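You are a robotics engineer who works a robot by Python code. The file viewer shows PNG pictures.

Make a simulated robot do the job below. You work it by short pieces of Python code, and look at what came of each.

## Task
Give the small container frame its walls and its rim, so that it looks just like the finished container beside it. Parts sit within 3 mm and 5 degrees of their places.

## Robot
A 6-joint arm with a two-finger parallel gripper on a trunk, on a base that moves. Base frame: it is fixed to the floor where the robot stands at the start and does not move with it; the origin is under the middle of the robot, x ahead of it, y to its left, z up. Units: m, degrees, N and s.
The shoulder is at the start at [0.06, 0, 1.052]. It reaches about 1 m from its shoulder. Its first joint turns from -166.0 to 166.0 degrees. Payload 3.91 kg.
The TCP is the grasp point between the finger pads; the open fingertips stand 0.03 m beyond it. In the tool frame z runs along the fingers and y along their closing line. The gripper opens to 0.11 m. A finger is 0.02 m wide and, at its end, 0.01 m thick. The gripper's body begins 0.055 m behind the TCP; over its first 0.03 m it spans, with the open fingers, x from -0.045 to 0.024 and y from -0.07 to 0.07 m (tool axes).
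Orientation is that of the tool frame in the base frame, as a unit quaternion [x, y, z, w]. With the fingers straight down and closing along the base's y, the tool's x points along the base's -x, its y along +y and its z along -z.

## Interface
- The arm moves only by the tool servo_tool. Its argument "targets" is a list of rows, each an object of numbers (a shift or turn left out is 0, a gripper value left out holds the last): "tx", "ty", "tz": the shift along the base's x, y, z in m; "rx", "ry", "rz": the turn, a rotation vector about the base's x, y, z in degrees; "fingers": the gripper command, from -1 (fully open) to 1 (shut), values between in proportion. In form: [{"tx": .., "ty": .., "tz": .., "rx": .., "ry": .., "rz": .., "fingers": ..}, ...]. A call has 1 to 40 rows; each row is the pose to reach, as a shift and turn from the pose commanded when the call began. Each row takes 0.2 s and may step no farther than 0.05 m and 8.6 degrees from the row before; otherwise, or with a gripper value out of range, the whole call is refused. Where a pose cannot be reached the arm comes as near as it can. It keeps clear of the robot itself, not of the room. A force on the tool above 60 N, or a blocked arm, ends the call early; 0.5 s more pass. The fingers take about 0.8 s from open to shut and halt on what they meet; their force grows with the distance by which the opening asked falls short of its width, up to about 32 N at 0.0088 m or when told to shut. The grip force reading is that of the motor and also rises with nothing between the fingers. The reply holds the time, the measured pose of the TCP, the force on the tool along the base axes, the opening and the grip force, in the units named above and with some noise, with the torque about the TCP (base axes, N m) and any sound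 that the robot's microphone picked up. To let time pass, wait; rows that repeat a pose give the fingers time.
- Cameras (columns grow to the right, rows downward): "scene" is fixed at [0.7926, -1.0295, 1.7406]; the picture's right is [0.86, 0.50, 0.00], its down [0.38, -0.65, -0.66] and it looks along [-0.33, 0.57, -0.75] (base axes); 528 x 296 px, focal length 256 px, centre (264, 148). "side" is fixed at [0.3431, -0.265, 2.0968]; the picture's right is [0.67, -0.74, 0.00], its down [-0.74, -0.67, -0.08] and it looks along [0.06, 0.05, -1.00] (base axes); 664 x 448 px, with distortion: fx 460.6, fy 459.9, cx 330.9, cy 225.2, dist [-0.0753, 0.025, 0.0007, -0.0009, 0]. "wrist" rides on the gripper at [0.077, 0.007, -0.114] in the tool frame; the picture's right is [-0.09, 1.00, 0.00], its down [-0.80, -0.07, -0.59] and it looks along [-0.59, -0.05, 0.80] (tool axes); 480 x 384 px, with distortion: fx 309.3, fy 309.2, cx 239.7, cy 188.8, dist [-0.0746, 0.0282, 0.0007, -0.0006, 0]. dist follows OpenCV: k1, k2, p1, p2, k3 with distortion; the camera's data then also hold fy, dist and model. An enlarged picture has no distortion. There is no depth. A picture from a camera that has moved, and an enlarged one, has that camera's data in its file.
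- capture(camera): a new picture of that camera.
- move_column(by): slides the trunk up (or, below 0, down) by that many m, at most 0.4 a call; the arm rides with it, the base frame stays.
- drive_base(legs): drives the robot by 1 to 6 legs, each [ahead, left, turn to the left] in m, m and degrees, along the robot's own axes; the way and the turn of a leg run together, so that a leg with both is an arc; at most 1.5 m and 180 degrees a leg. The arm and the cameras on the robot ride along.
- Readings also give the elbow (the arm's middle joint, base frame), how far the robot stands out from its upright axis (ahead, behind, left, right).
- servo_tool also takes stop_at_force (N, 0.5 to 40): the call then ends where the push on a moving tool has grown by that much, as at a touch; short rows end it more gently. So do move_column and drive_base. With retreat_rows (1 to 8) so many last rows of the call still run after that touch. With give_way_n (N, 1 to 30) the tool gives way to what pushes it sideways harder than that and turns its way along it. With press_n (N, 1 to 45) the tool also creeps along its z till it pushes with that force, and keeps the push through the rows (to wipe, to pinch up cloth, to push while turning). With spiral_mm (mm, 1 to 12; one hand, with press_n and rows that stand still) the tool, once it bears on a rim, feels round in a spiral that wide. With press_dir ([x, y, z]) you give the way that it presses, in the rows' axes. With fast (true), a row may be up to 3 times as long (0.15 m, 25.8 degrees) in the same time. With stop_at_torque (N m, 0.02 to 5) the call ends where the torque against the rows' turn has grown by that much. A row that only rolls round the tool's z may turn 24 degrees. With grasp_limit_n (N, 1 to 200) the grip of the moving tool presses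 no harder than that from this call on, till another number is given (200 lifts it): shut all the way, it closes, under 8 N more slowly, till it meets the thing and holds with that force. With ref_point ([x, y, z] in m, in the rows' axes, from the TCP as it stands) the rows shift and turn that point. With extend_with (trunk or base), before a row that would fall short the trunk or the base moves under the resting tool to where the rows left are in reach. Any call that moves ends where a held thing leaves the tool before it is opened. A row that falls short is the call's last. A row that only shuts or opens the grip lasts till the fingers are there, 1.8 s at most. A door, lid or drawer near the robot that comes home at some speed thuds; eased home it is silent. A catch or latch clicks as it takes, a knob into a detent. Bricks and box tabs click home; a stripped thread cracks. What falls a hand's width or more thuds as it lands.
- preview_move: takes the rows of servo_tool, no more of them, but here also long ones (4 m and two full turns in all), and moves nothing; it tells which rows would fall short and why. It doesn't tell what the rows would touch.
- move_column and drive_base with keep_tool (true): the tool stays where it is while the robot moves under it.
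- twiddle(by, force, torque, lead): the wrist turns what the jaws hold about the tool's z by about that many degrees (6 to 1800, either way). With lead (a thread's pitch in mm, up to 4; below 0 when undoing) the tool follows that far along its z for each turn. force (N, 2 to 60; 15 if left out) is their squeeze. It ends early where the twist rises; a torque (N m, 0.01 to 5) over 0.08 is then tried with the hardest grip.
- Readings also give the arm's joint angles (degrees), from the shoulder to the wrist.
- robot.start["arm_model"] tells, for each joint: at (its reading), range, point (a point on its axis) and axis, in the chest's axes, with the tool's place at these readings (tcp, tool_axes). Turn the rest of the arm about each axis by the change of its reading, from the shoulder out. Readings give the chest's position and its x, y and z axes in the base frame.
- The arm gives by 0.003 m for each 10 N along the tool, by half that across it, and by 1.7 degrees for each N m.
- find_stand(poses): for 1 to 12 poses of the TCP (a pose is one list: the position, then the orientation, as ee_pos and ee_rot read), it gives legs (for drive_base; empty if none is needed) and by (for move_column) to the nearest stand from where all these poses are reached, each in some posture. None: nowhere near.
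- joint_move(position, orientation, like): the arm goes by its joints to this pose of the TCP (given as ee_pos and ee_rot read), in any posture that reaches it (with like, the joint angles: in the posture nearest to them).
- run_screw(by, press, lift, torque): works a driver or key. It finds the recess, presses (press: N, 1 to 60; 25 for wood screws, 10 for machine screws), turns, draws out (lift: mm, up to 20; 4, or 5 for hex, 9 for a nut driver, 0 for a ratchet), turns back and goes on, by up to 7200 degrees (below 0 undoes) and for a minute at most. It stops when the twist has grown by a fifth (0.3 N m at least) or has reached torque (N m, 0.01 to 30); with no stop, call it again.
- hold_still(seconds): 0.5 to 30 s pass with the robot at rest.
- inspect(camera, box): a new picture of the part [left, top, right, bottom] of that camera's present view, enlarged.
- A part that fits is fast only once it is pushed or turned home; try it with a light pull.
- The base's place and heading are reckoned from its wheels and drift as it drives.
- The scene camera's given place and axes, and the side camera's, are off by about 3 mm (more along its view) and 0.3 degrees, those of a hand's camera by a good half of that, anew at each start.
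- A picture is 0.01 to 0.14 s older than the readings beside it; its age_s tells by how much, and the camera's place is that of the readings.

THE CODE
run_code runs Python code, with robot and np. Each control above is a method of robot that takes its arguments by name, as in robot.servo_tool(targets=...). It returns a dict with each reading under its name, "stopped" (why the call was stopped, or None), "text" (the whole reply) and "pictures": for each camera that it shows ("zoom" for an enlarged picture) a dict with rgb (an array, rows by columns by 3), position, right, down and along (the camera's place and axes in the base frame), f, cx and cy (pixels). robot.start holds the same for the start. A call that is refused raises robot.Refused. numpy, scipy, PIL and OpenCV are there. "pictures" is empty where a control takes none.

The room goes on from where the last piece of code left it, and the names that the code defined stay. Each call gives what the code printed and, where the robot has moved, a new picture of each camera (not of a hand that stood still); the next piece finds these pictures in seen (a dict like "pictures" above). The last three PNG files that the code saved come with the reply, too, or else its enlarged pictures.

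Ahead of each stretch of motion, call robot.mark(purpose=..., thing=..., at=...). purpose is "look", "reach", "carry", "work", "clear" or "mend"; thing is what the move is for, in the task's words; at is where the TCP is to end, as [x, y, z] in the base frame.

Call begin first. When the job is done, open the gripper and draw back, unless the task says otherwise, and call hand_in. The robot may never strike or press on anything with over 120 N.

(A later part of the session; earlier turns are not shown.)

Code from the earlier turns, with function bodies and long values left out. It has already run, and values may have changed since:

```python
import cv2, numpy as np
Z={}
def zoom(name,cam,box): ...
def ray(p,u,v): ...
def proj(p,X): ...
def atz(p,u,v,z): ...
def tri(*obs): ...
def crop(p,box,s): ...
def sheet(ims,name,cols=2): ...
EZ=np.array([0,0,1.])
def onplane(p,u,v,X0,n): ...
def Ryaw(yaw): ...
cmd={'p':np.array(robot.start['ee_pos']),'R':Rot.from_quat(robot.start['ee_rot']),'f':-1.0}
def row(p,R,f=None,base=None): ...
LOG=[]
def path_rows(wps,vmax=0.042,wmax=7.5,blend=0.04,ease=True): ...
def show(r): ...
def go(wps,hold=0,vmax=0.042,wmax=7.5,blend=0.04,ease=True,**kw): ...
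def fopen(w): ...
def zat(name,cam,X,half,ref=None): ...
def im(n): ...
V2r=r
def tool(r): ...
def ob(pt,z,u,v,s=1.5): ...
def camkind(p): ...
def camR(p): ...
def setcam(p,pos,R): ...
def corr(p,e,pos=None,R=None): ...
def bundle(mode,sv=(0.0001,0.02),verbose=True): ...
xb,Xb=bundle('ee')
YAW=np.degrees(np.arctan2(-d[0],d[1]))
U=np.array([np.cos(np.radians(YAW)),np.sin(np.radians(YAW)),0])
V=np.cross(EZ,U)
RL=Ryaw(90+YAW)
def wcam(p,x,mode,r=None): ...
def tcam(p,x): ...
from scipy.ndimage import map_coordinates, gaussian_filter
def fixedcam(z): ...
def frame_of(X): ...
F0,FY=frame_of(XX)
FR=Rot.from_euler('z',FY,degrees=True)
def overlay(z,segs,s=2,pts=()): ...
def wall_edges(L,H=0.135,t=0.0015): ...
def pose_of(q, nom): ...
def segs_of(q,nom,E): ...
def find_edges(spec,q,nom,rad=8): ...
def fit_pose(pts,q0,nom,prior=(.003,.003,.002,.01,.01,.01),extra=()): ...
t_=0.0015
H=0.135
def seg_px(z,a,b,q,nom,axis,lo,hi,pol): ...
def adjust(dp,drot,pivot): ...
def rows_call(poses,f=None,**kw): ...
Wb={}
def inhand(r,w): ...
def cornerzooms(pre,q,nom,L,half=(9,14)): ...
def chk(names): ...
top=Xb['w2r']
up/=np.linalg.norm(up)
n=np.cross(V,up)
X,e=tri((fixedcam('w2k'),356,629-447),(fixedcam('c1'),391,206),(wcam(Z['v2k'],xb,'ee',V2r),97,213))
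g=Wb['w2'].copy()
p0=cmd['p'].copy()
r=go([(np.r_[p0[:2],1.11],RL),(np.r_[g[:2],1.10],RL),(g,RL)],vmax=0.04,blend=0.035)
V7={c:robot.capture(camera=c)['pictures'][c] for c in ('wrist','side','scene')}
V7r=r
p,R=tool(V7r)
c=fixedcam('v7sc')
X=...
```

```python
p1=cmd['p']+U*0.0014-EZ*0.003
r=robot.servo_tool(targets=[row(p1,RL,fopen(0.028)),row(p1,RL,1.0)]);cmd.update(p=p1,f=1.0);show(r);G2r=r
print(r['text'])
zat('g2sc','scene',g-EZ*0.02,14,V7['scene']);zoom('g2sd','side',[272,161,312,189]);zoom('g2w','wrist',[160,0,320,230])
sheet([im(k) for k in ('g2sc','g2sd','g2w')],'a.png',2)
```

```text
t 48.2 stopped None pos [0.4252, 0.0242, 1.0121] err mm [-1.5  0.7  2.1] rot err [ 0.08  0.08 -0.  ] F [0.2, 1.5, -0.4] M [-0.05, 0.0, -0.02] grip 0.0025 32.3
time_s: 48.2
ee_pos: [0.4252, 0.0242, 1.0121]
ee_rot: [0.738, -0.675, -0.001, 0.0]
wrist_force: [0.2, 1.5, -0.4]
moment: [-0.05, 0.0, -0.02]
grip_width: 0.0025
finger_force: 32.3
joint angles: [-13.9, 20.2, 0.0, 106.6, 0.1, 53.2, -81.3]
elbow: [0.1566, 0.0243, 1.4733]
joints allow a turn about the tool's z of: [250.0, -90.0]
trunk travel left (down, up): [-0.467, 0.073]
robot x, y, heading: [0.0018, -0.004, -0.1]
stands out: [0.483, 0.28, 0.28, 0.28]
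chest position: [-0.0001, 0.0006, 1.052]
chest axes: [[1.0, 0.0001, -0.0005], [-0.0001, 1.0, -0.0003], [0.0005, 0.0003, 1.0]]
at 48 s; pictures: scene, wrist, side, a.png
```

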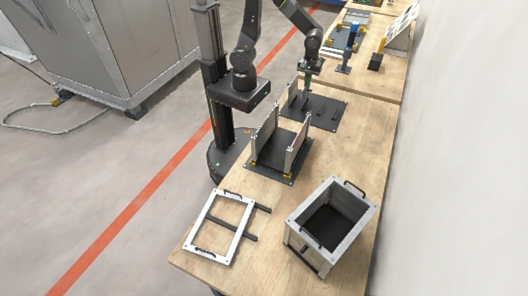

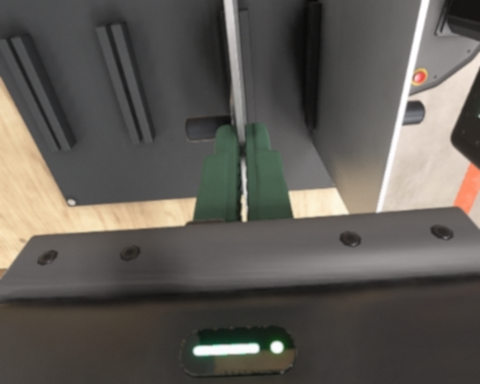

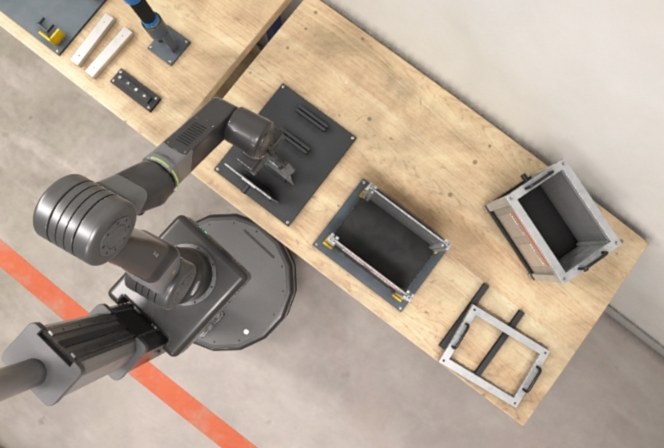

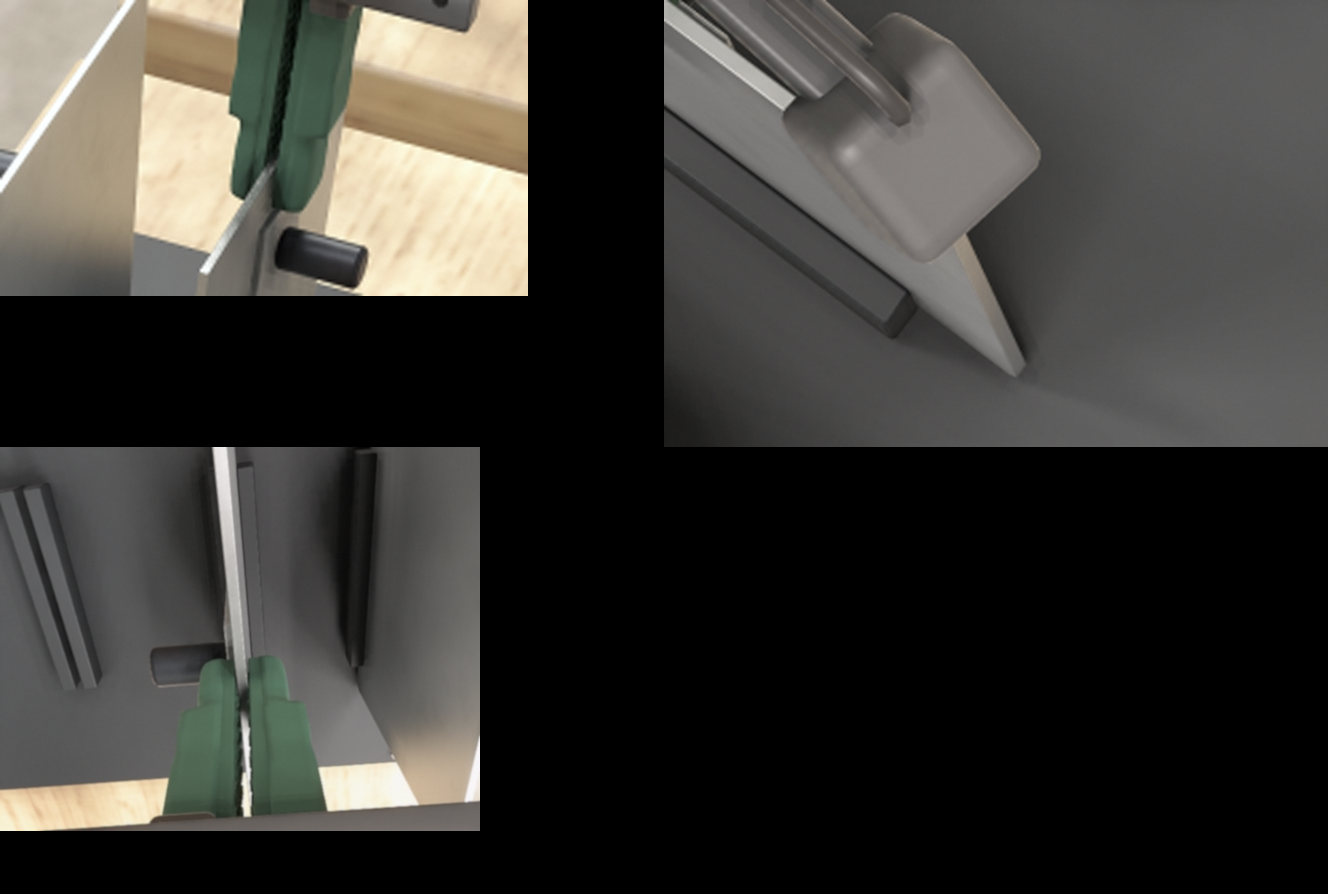

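```python
RS=Ryaw(YAW)
b2=inhand(G2r,'w2');print(b2)
t=F0-V*0.110+EZ*0.008-RS.apply(b2*np.array([1,0,1]))+U*0.0005;print(t)
robot.mark(purpose='carry',thing='short wall',at=(t-EZ*0.146).tolist())
p0=cmd['p'].copy()
r=go([(np.r_[p0[:2],1.10],RL),(np.r_[p0[:2]-V[:2]*0.03,1.215],RL),(np.r_[t[:2],1.23],RS),(t,RS)],vmax=0.04,blend=0.035)
V8={c:robot.capture(camera=c)['pictures'][c] for c in ('wrist','side','scene')};V8r=r
print('ee rel',FR.inv().apply(np.array(r['ee_pos'])-F0))
nom=((0,-0.110,0),0);q=np.array([0,0,0.009,0,0,0.]);LS=0.1426;E2=wall_edges(LS)
n8=cornerzooms('v8',q,nom,LS)
sheet([overlay(z,segs_of(q,nom,E2),1) for z in n8[:4]],'a.png',2);sheet([overlay(z,segs_of(q,nom,E2),1) for z in n8[4:]],'b.png',2)
```

```text
[ 0.001  -0.0002  0.1495]
[ 0.4838 -0.4429  1.1843]
t 52.7 stopped None pos [0.4851, -0.4429, 1.1832] err mm [ 1.3 -0.  -1.1] rot err [-0.12  0.22  0.16] F [0.4, -0.2, -2.3] M [0.02, 0.0, 0.03] grip 0.0025 32.1
ee rel [ 0.0027 -0.1101  0.1564]
at 53 s; pictures: scene, wrist, side, a.png, b.png
```

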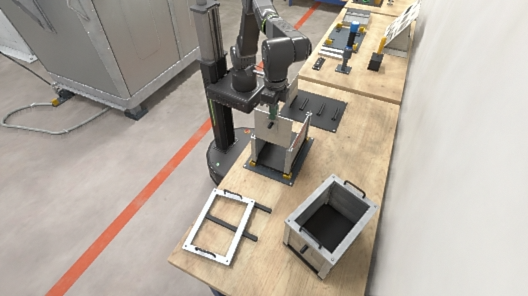

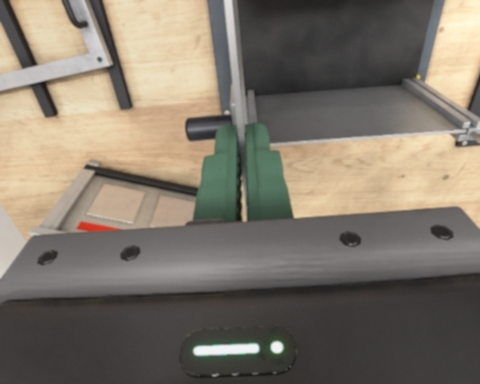

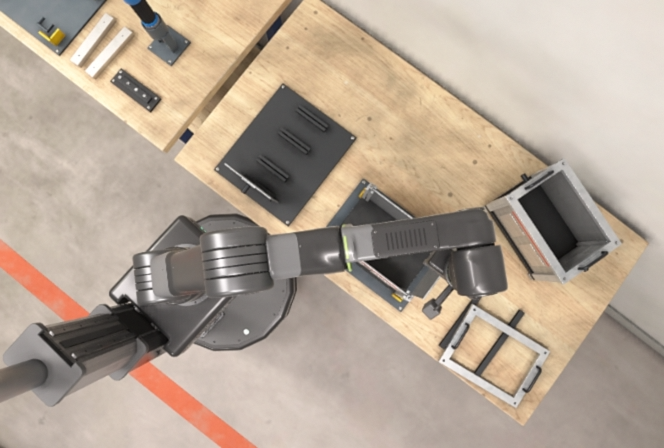

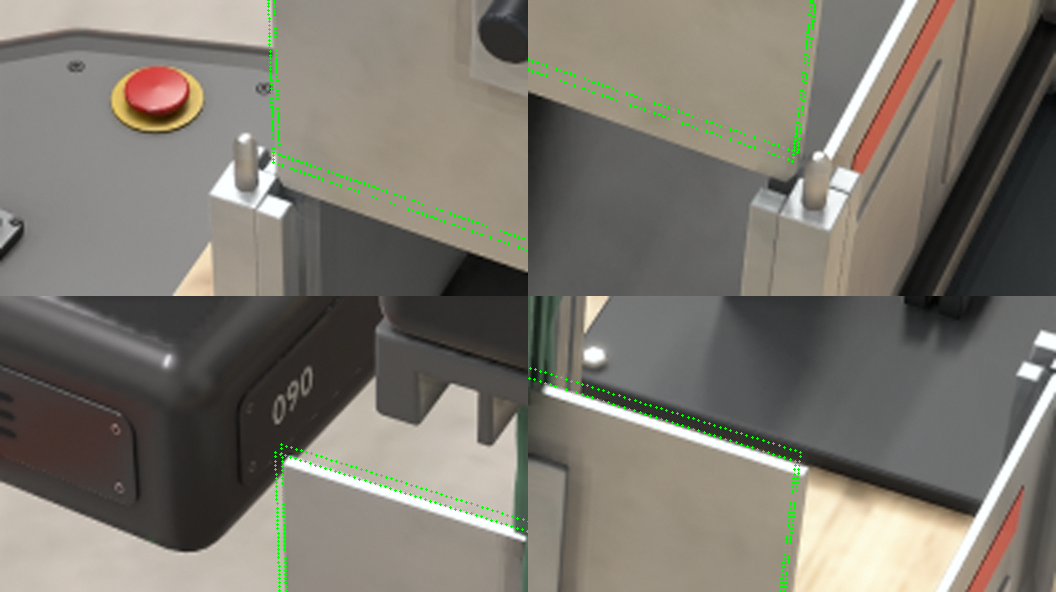

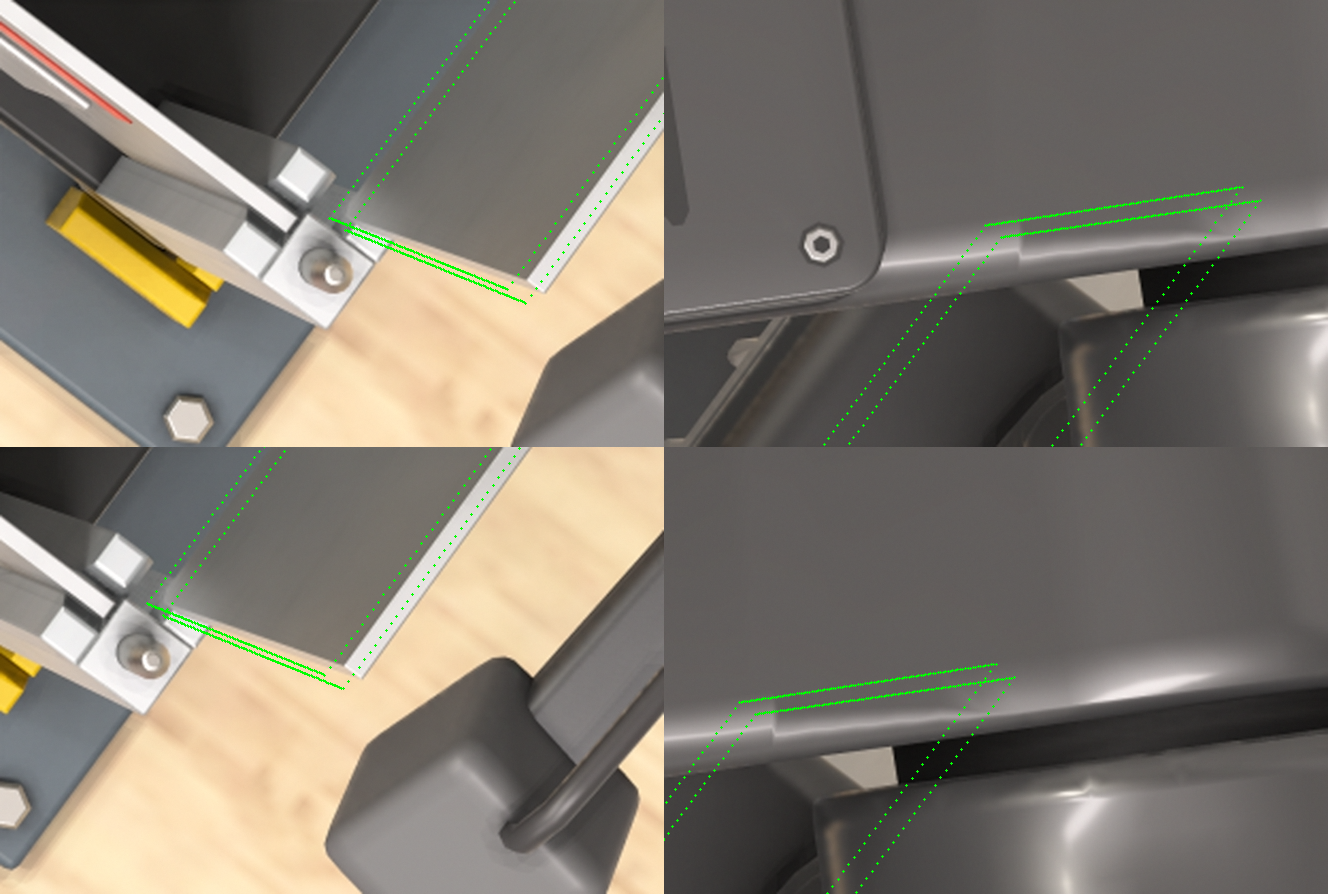

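```python
hs=LS/2
ex=[('v8sc2',(-hs,-t_,H),(283,165)),('v8sc3',(hs,t_,H),(280,172)),('v8sc1',(hs,-t_,0),(262,181)),('v8sc0',(-hs,-t_,0),(278,186)),('v8si0',(-hs,t_,H),(526,281)),('v8si0',(-hs,-t_,H),(543,293))]
q0=fit_pose([],q,nom,prior=(.005,.005,.005,.02,.02,.02),extra=ex)
spec=[seg_px('v8sc0',(-hs,-t_,0),(-hs,-t_,H),q0,nom,1,5,140,0),seg_px('v8sc0',(-hs,-t_,0),(hs,-t_,0),q0,nom,0,340,520,0),
seg_px('v8sc1',(hs,t_,0),(hs,t_,H),q0,nom,1,5,140,0),seg_px('v8sc1',(-hs,-t_,0),(hs,-t_,0),q0,nom,0,10,220,0),
seg_px('v8sc2',(-hs,-t_,0),(-hs,-t_,H),q0,nom,1,185,290,0),seg_px('v8sc2',(-hs,-t_,H),(hs,-t_,H),q0,nom,0,300,500,0),
seg_px('v8sc3',(hs,t_,0),(hs,t_,H),q0,nom,1,185,290,0),seg_px('v8sc3',(-hs,t_,H),(hs,t_,H),q0,nom,0,40,250,0),
seg_px('v8si0',(-hs,t_,H),(hs,t_,H),q0,nom,0,540,655,0),seg_px('v8si0',(-hs,t_,0),(-hs,t_,H),q0,nom,0,400,515,0),seg_px('v8si0',(-hs,t_,0),(hs,t_,0),q0,nom,1,10,150,0)]
pts=find_edges(spec,q0,nom,5)
q1=fit_pose(pts,q0,nom,extra=ex);q1n=fit_pose(pts,q0,nom)
sheet([overlay(z,segs_of(q1,nom,E2),1,[o[3] for o in pts if o[0]==z]) for z in ('v8sc0','v8sc1','v8sc2','v8sc3','v8si0')],'a.png',2)
zoom('v8fin','wrist',[40,150,210,240]);zoom('v8rim','wrist',[0,0,140,112]);sheet([im('v8fin'),im('v8rim')],'b.png')
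```

```text
offset mm (u,v,z) [ 2.23 -4.49  7.93] turn deg [-1.1   0.14 -0.42] sd [0.77 0.62 0.51] [0.31 0.31 0.35] rms 2.7 0
offset mm (u,v,z) [ 2.75 -5.33  7.66] turn deg [-1.52 -0.04 -0.22] sd [0.15 0.15 0.14] [0.05 0.08 0.1 ] rms 0.78 107
offset mm (u,v,z) [ 2.71 -5.31  7.62] turn deg [-1.53  0.   -0.17] sd [0.15 0.16 0.14] [0.05 0.09 0.11] rms 0.21 107
at 53 s; pictures: a.png, b.png
```

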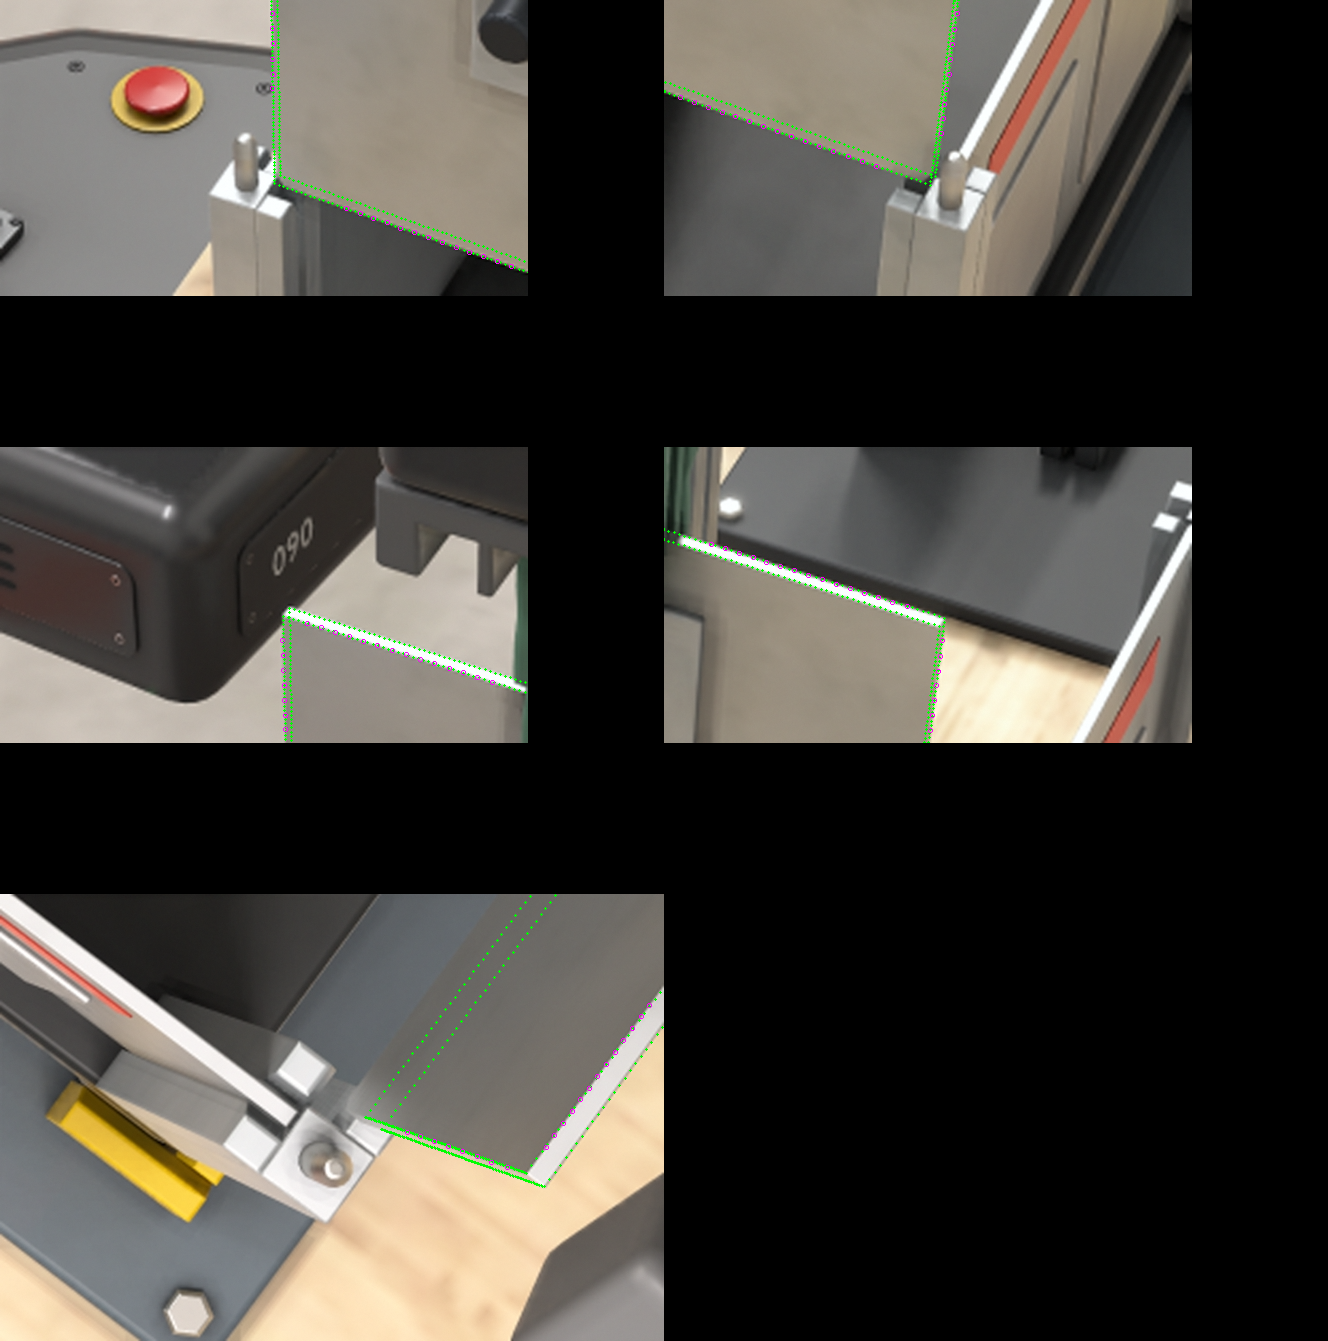

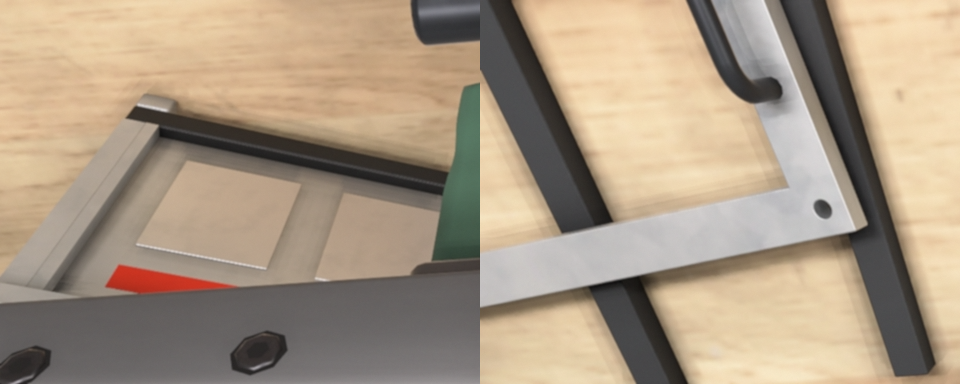

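```python
rgb=Z['v8si0']['rgb'].astype(float);g_=gaussian_filter(rgb[...,2]-rgb[...,0],1.0)
bp=[]
for v in range(10,170,14):
    u0=int(490-v*0.70);s=np.arange(u0-25,u0+50);pr=g_[v,s];i=np.argmin(np.gradient(pr));bp.append(('v8si0',np.array([-hs,t_,0]),np.array([hs,t_,0]),np.array([s[i],v],float)))
print([b[3] for b in bp])
def scaleH(pts,Hn): 
    k=np.array([1,1,Hn/0.135]);return [(z,a*k,b*k,m) for z,a,b,m in pts]
for Hn in (0.135,0.137,0.138,0.139,0.140,0.141):
    print(Hn,end=' ');qq=fit_pose(scaleH(pts+bp,Hn),np.array([0.002,-0.001,0.003,0,0,0]),nom,prior=(.005,.005,.005,.02,.02,.02))
I=crop(Z['v8si0'],(300,0,600,300),3);I.save('a.png')
```

```text
[array([490.,  10.]), array([479.,  24.]), array([469.,  38.]), array([459.,  52.]), array([449.,  66.]), array([439.,  80.]), array([428.,  94.]), array([419., 108.]), array([408., 122.]), array([397., 136.]), array([387., 150.]), array([377., 164.])]
0.135 offset mm (u,v,z) [ 2.48 -4.61  7.17] turn deg [-1.34  0.06 -0.12] sd [0.16 0.2  0.17] [0.06 0.09 0.12] rms 2.69 119
0.137 offset mm (u,v,z) [ 1.85 -2.76  4.99] turn deg [-0.63  0.29  0.08] sd [0.17 0.18 0.16] [0.06 0.09 0.11] rms 1.09 119
0.138 offset mm (u,v,z) [ 1.6  -2.03  4.03] turn deg [-0.32  0.4   0.16] sd [0.16 0.14 0.14] [0.05 0.09 0.11] rms 0.46 119
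0.139 offset mm (u,v,z) [ 1.46 -1.63  3.28] turn deg [-0.12  0.46  0.22] sd [0.16 0.12 0.13] [0.04 0.09 0.11] rms 0.22 119
0.14 offset mm (u,v,z) [ 1.29 -1.12  2.47] turn deg [0.11 0.54 0.3 ] sd [0.17 0.16 0.15] [0.05 0.09 0.11] rms 0.7 119
0.141 offset mm (u,v,z) [ 1.01 -0.29  1.45] turn deg [0.43 0.64 0.38] sd [0.18 0.19 0.17] [0.06 0.09 0.12] rms 1.39 119
at 53 s; pictures: a.png
```

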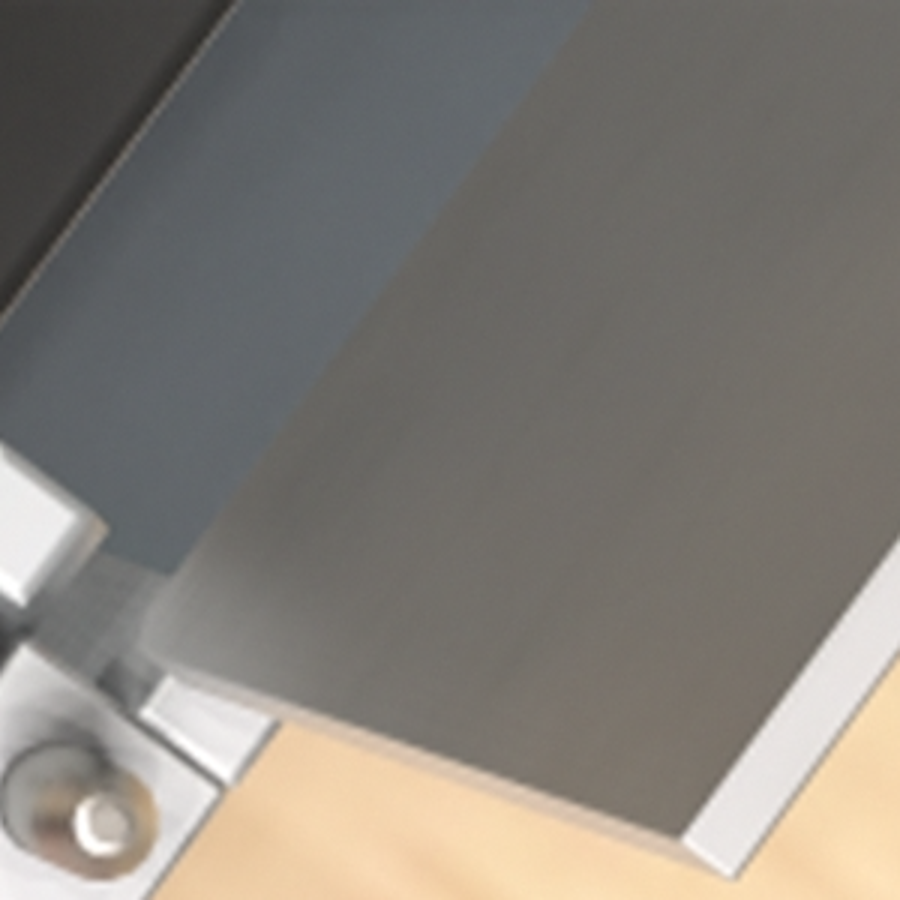

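```python
H=0.139
c=fixedcam('v6si0')
a=atz(c,591,192,F0[2]+0.142)
for dz in (0.0177,0.020):
    b=atz(c,539,198,F0[2]+0.142-dz);print(dz,FR.inv().apply(b-a)*1000)
for r in LOG: print(r['ee_pos'],r['joint angles'],r['chest position'])
```

```text
0.0177 [ -1.1736   1.5682 -17.7   ]
0.02 [ -0.6939   1.1124 -20.    ]
[0.3597, -0.34, 1.2412] [40.2, 17.8, 0.0, 69.1, -0.2, 93.0, -50.3] [0.0004, -0.0014, 1.0515]
[0.5305, -0.0798, 1.1924] [1.8, 22.1, 0.0, 71.4, 0.1, 86.4, -96.9] [0.0, -0.0009, 1.0529]
[0.5992, 0.0405, 0.9851] [-11.1, 41.0, 0.0, 77.9, 0.3, 60.8, -84.2] [0.0005, -0.0004, 1.0529]
[0.398, -0.3382, 1.1614] [37.3, 23.2, 0.0, 74.8, 0.4, 82.1, -132.5] [0.0009, -0.0005, 1.0528]
[0.3985, -0.3424, 1.137] [37.4, 24.6, 0.0, 76.9, 0.2, 79.0, -132.6] [0.001, -0.0005, 1.0528]
[0.3976, -0.3394, 1.0144] [37.2, 32.3, 0.0, 87.6, 0.0, 60.5, -132.3] [0.0009, -0.0007, 1.0528]
[0.3976, -0.3396, 1.0146] [37.2, 32.3, 0.0, 87.5, 0.1, 60.6, -132.4] [0.001, -0.0007, 1.0528]
[0.5212, 0.0296, 0.9853] [-11.8, 32.8, 0.0, 92.7, 0.0, 54.3, -83.3] [-0.0, 0.0015, 1.0522]
[0.5489, -0.3296, 1.1559] [27.7, 37.9, 0.0, 53.6, 0.1, 88.2, -122.8] [0.0013, -0.0014, 1.0524]
[0.5467, -0.3272, 1.1382] [27.6, 38.1, 0.0, 56.2, 0.1, 85.5, -122.8] [0.0013, -0.0015, 1.0524]
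[0.5483, -0.3293, 1.0151] [27.7, 44.2, 0.0, 66.4, 0.1, 69.3, -123.0] [0.0015, -0.0013, 1.0524]
[0.4237, 0.0231, 1.0167] [-14.0, 19.6, 0.0, 106.7, 0.1, 53.7, -81.2] [-0.0001, 0.0005, 1.052]
[0.4851, -0.4429, 1.1832] [40.0, 41.2, 0.0, 44.0, -0.3, 94.9, -45.3] [0.001, -0.0011, 1.052]
at 53 s; pictures: none, as the robot has not moved
```

```python
p1,R1=adjust([-0.0013,0.0015,0],[0.1,-0.3,-0.2],cmd['p']-EZ*0.1535)
r=rows_call([(p1-EZ*d,R1) for d in (0.0,0.001,0.004,0.008,0.013,0.019)],stop_at_force=3.5)
chk(['v8si0','v8sc0','v8sc1'])
```

```text
t 55.0 stopped None pos [0.4803, -0.4419, 1.1663] err mm [-1.3 -0.1  1. ] rot err [-0.23 -0.06 -0.1 ] F [0.0, 0.4, -1.7] M [0.02, -0.05, -0.01] grip 0.0025 32.4
  ee rel frame [  -2.  -108.7  139.5]
at 55 s; pictures: scene, wrist, side, a.png
```

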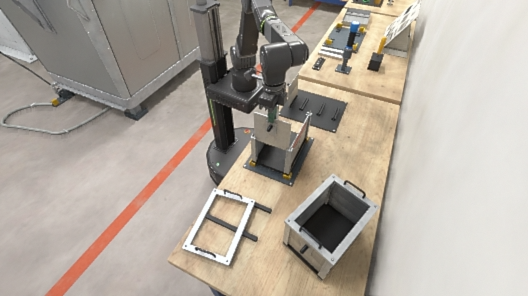

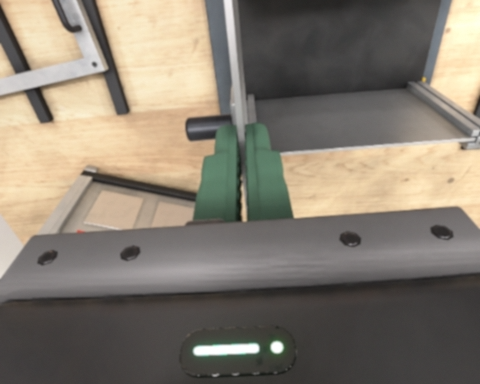

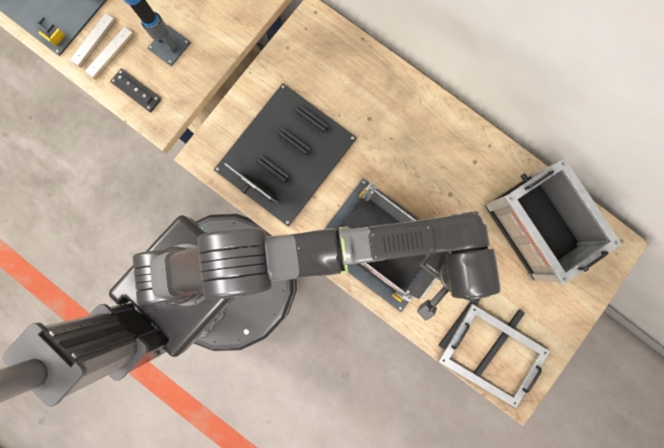

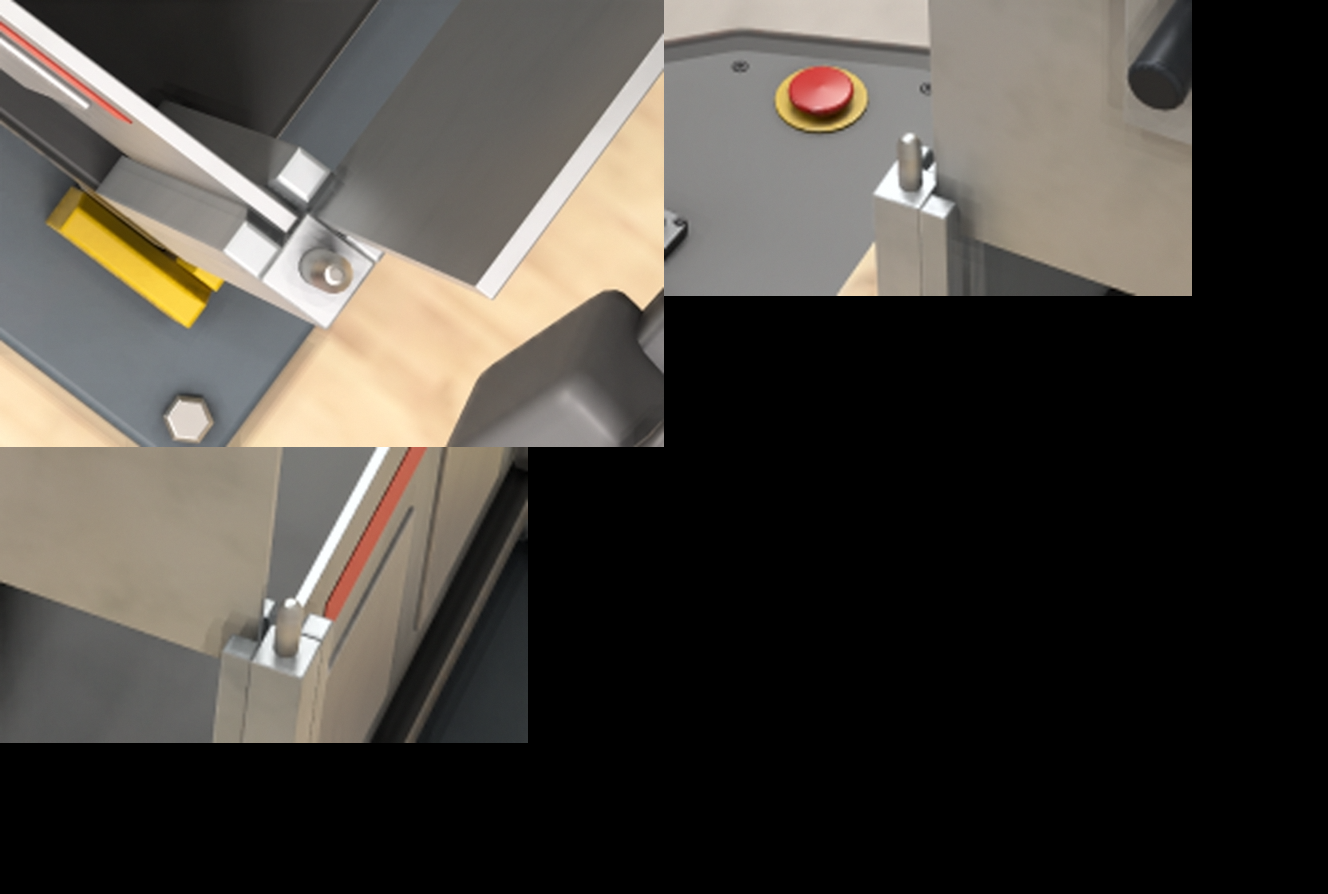

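```python
p1=cmd['p']+U*0.0006-V*0.0003;R1=cmd['R']
ds=[0.01,0.03,0.05,0.07,0.09,0.11,0.118,0.122,0.124,0.126,0.128,0.130]
r=rows_call([(p1-EZ*d,R1) for d in ds],stop_at_force=5)
chk(['v8si0','v8sc0','v8sc1'])
```

```text
time_s: 61.2
ee_pos: [0.4815, -0.4418, 1.0403]
ee_rot: [-0.043, 0.999, 0.0, 0.003]
wrist_force: [3.3, -0.2, -2.4]
moment: [-0.01, -0.07, 0.06]
grip_width: 0.0025
finger_force: 31.9
joint angles: [40.3, 45.1, 0.0, 60.2, 0.3, 74.3, -45.4]
elbow: [0.2661, -0.1748, 1.3903]
joints allow a turn about the tool's z of: [210.0, -120.0]
trunk travel left (down, up): [-0.467, 0.073]
robot x, y, heading: [0.0018, -0.004, -0.1]
stands out: [0.574, 0.28, 0.28, 0.5]
chest position: [0.0018, -0.0011, 1.0531]
chest axes: [[1.0, 0.0, -0.0017], [0.0, 1.0, 0.0016], [0.0017, -0.0016, 1.0]]
stopped in row 12: the force on the tool changed by as much as was asked; the commanded pose now lies on the row's line, as far along as the tool got
t 61.2 stopped stopped in row 12: the force on the tool changed by as much as was asked; the commanded pose now lies on the row's line, as far along as the tool got pos [0.4815, -0.4418, 1.0403] err mm [0. 0. 0.] rot err [0. 0. 0.] F [3.3, -0.2, -2.4] M [-0.01, -0.07, 0.06] grip 0.0025 31.9
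  ee rel frame [  -0.8 -108.7   13.5]
at 61 s; pictures: scene, wrist, side, a.png
```

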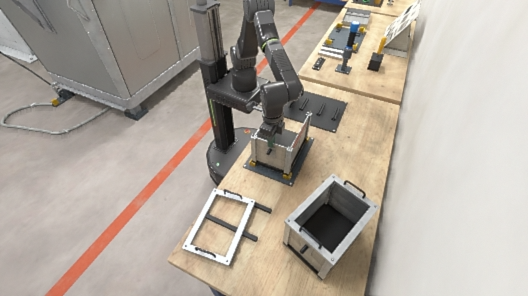

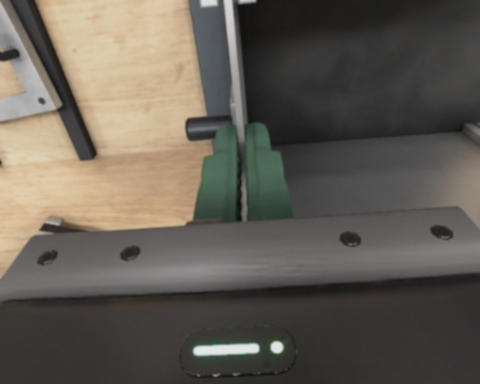

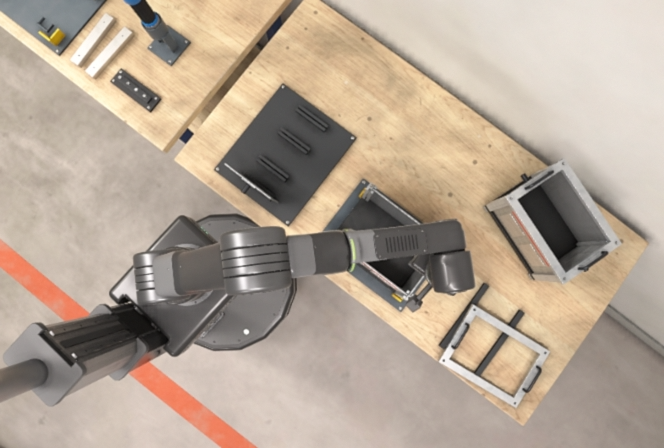

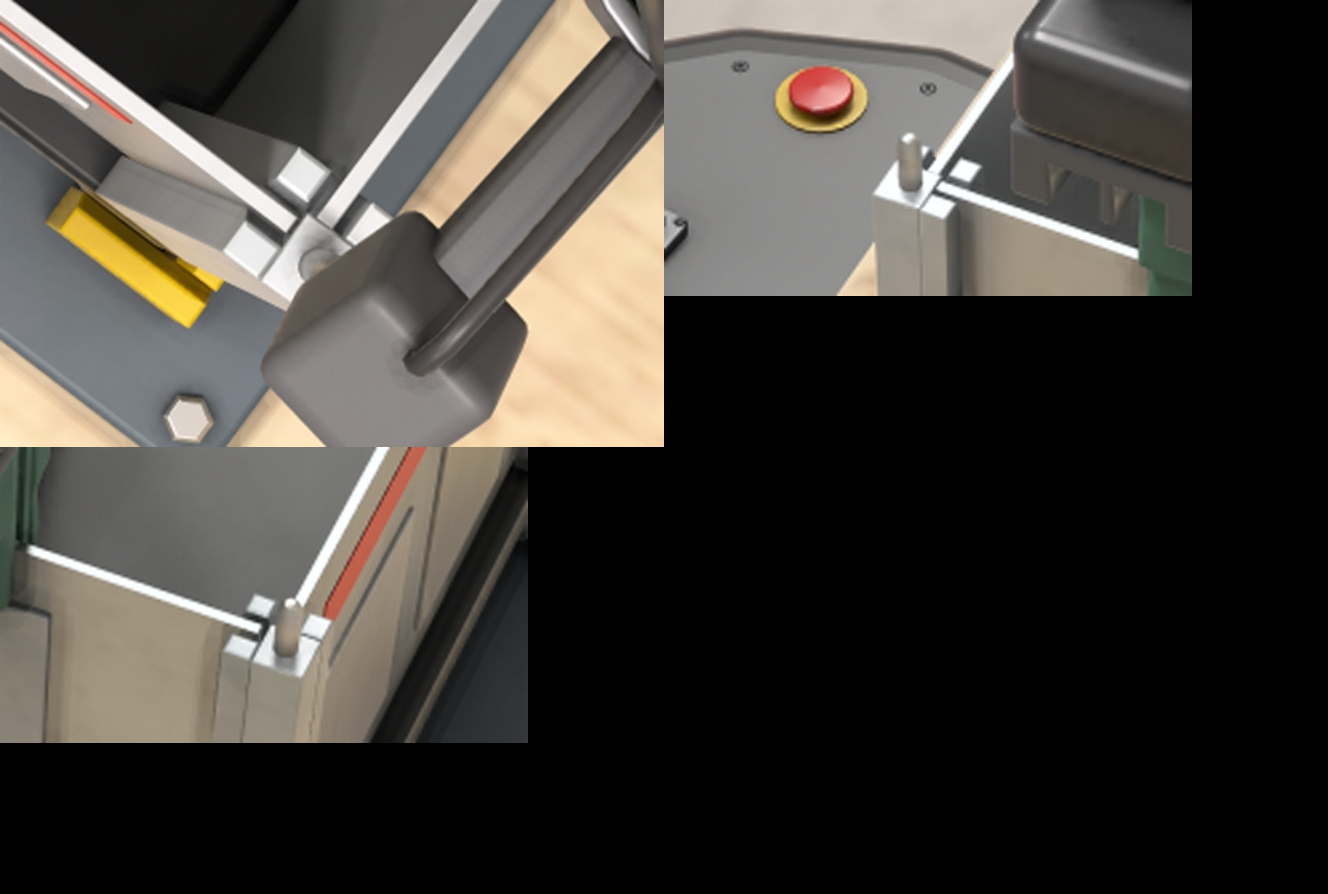

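```python
robot.mark(purpose='clear',thing='short wall',at=(cmd['p']+EZ*0.06).tolist())
r=robot.servo_tool(targets=[dict(fingers=fopen(0.036))]);cmd['f']=fopen(0.036);show(r)
g=Wb['w1'].copy();g[2]=1.0125
robot.mark(purpose='reach',thing='second short wall',at=g.tolist())
p0=cmd['p'].copy()
r=go([(np.r_[p0[:2],1.115],RS),(np.r_[g[:2],1.10],RL),(g,RL)],vmax=0.04,blend=0.035)
V9={c:robot.capture(camera=c)['pictures'][c] for c in ('wrist','side','scene')};V9r=r
zoom('v9t','wrist',[180,0,340,128]);zoom('v9f','wrist',[180,100,310,204]);zat('v9sc','scene',g-EZ*0.02,14,V9['scene'])
zoom('x1','side',[390,282,418,308]);zoom('x2','side',[426,234,454,260])
sheet([im('v9t'),im('v9f'),im('v9sc'),im('x1'),im('x2')],'a.png')
```

```text
t 62.2 stopped None pos [0.4794, -0.4422, 1.0396] err mm [-2.1 -0.4 -0.7] rot err [ 0.12 -0.11  0.11] F [-0.1, -0.7, -0.3] M [0.02, 0.0, 0.03] grip 0.0355 0.1
t 67.0 stopped None pos [0.3605, 0.0157, 1.0136] err mm [-0.5 -2.   1.1] rot err [-0.08  0.08 -0.  ] F [0.5, -1.2, 0.2] M [0.0, -0.01, 0.02] grip 0.0355 0.0
at 67 s; pictures: scene, wrist, side, a.png
```

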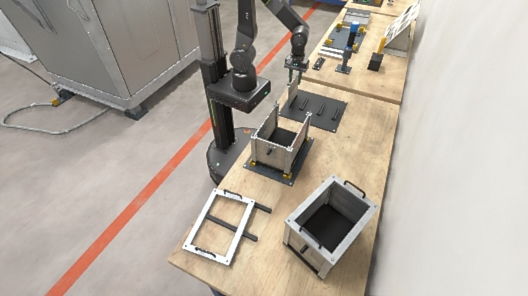

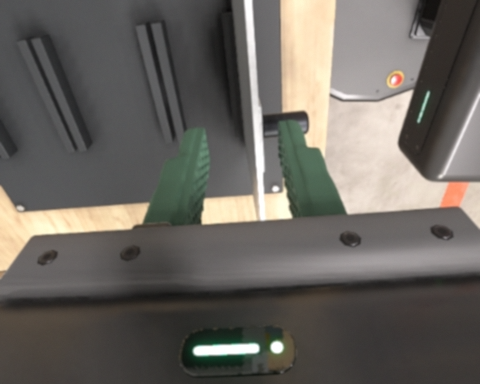

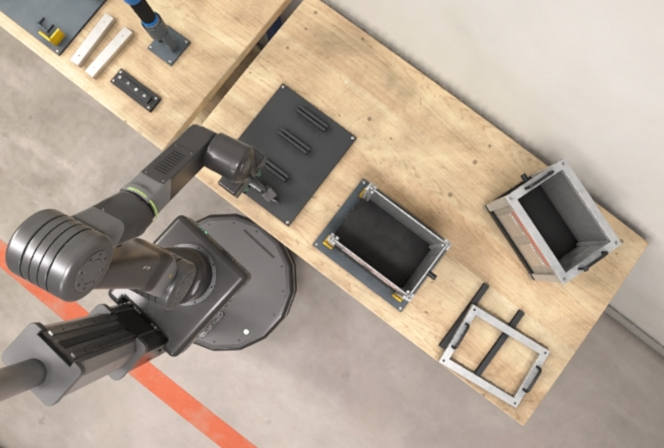

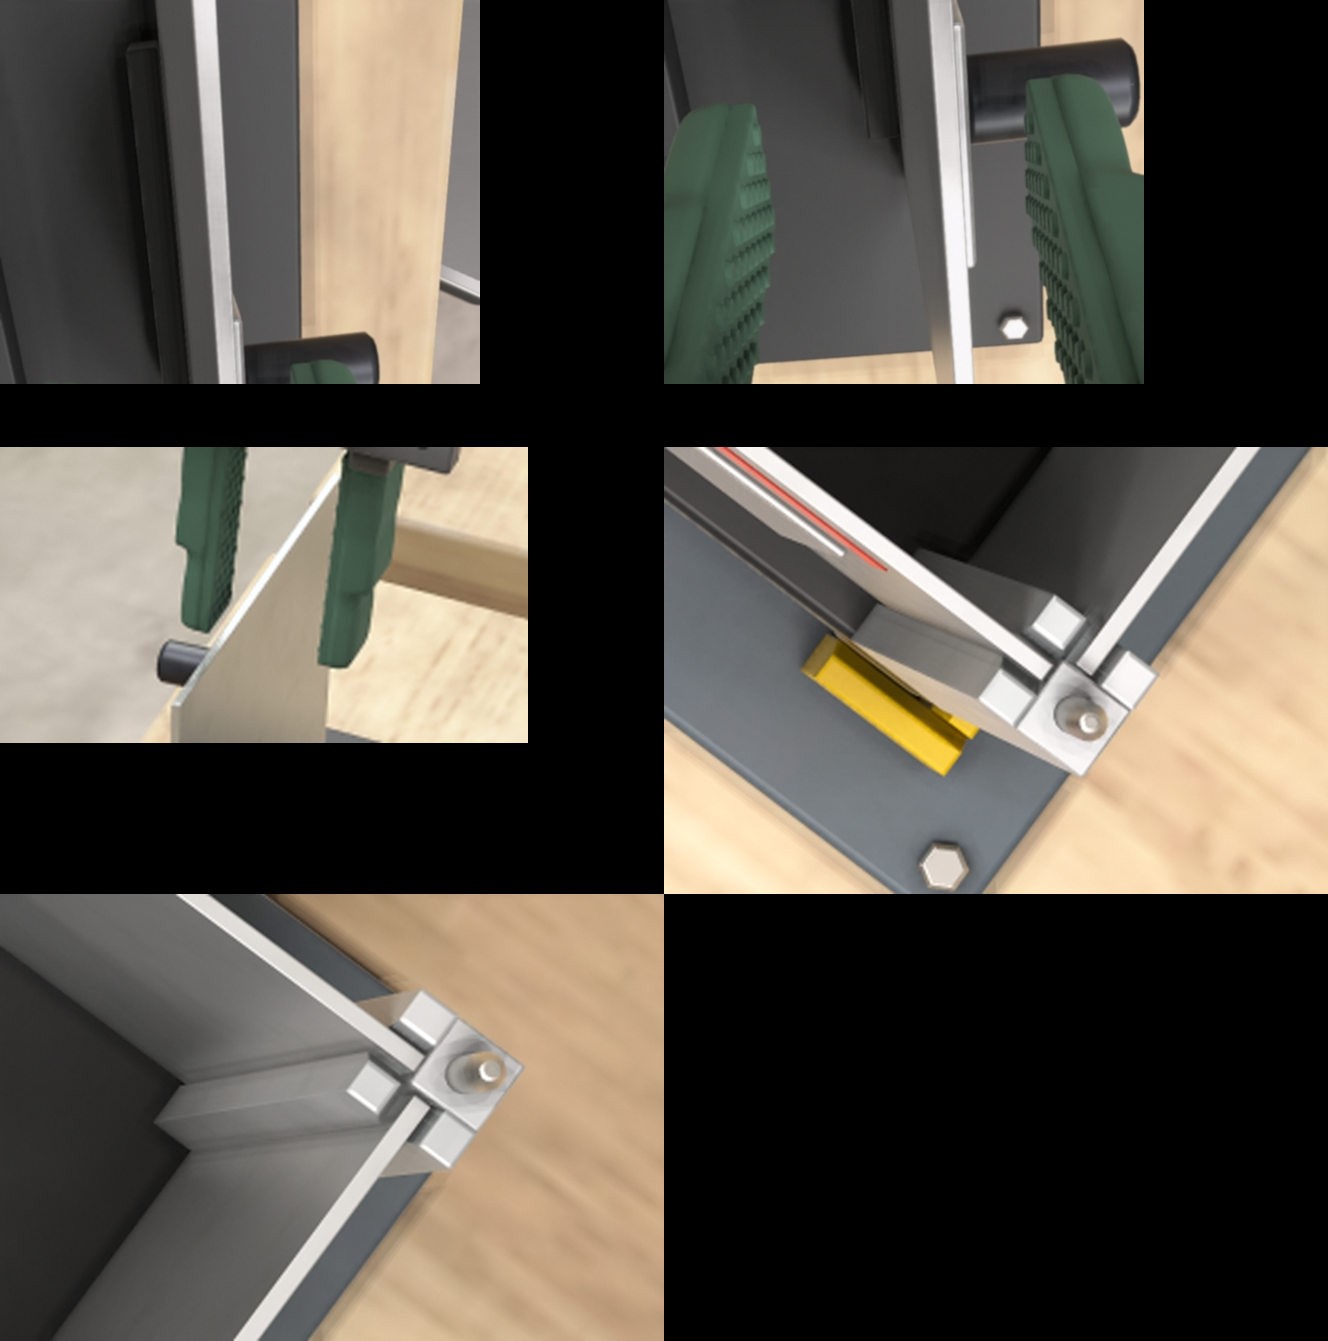

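```python
p,R=tool(V9r);c=fixedcam('v9sc');dep=[]
for u,v in ((209,185),(318,218)):
    X=onplane(c,u,v,p-V*0.0095,V);dep.append(Xb['w1r'][2]-X[2]);print('tip',X,'depth',dep[-1],'u rel wall foot',(X-Wb['w1'])@U)
ys=[atz(tcam(Z[z],xb),u,v,0.017)[1] for z,u,v in (('v9t',204,0),('v9f',964-664,383))];print(ys,'lean',(Xb['w1r']-Xb['w1rb'])@U)
if 0.011<np.mean(dep)<0.0153 and abs(np.mean(ys)-0.0078)<0.0016:
    r=robot.servo_tool(targets=[dict(fingers=1.0)]);cmd['f']=1.0;show(r);G1r=r
    zat('g1sc','scene',g-EZ*0.02,14,V9['scene']);zoom('g1w','wrist',[160,0,320,230]);sheet([im('g1sc'),im('g1w')],'a.png')
```

```text
tip [0.3431 0.0046 0.9849] depth 0.012755544359571935 u rel wall foot -0.01899066375580555
tip [0.3801 0.0079 0.9836] depth 0.014055616993114861 u rel wall foot 0.018223423380915413
[np.float64(0.007315408815584096), np.float64(0.007507125440151181)] lean -0.007727828814099784
t 67.7 stopped None pos [0.3601, 0.0153, 1.0134] err mm [-0.9 -2.4  0.9] rot err [-0.08  0.08 -0.  ] F [-0.2, 0.0, 0.1] M [0.03, -0.07, 0.02] grip 0.0024 32.0
at 68 s; pictures: scene, wrist, side, a.png
```

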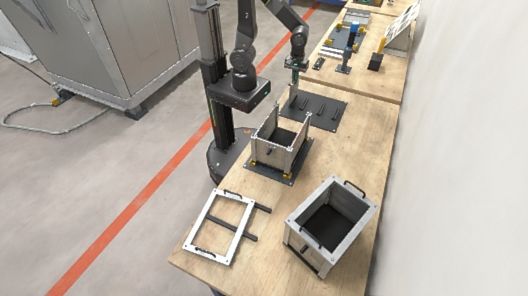

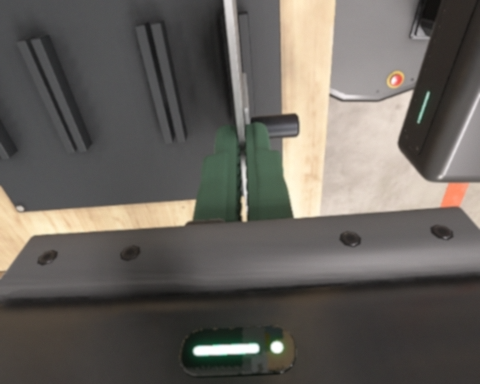

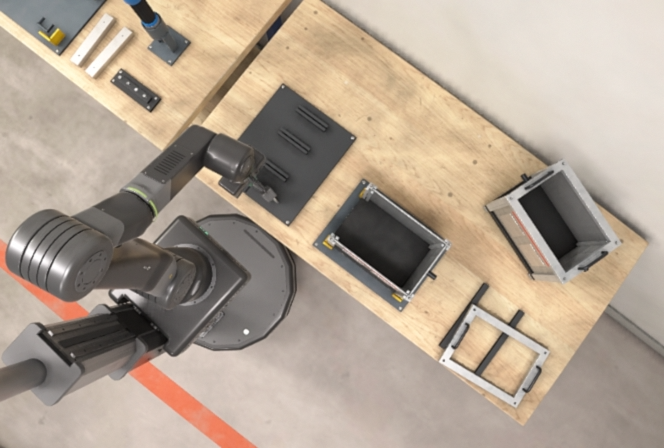

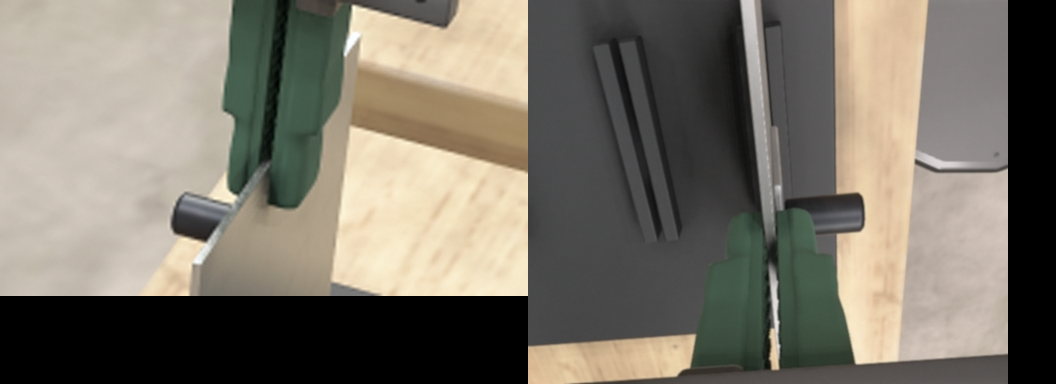

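```python
def inhand(r,w):
    p,R=tool(r);return R.inv().apply(Wb[w]-EZ*0.139-p)
b1=inhand(G1r,'w1');print(b1)
t=F0+V*0.110+EZ*0.007-RS.apply(b1*np.array([1,0,1]))+U*0.0005+V*0.0005;print(t)
robot.mark(purpose='carry',thing='second short wall',at=(t-EZ*0.147).tolist())
p0=cmd['p'].copy()
r=go([(np.r_[p0[:2],1.08],RL),(np.r_[p0[:2]-V[:2]*0.03+U[:2]*0.01,1.20],Ryaw(90+YAW-22)),(np.r_[t[:2],1.235],RS),(t,RS)],vmax=0.04,blend=0.03)
V10={c:robot.capture(camera=c)['pictures'][c] for c in ('wrist','side','scene')};V10r=r
print('ee rel',FR.inv().apply(np.array(r['ee_pos'])-F0))
nom=((0,0.110,0),0);q=np.array([0,0,0.007,0,0,0.]);E2=wall_edges(LS,0.139)
n10=cornerzooms('va',q,nom,LS)
sheet([overlay(z,segs_of(q,nom,E2),1) for z in n10[:4]],'a.png',2);sheet([overlay(z,segs_of(q,nom,E2),1) for z in n10[4:]],'b.png',2)
```

```text
[-0.0025 -0.0013  0.1547]
[ 0.4607 -0.2236  1.1885]
t 72.3 stopped None pos [0.4619, -0.2242, 1.1893] err mm [ 1.2 -0.6  0.8] rot err [ 0.23  0.01 -0.07] F [-0.1, 0.0, -3.0] M [-0.01, 0.03, 0.0] grip 0.0025 31.8
ee rel [-0.0008  0.1098  0.1625]
at 72 s; pictures: scene, wrist, side, a.png, b.png
```

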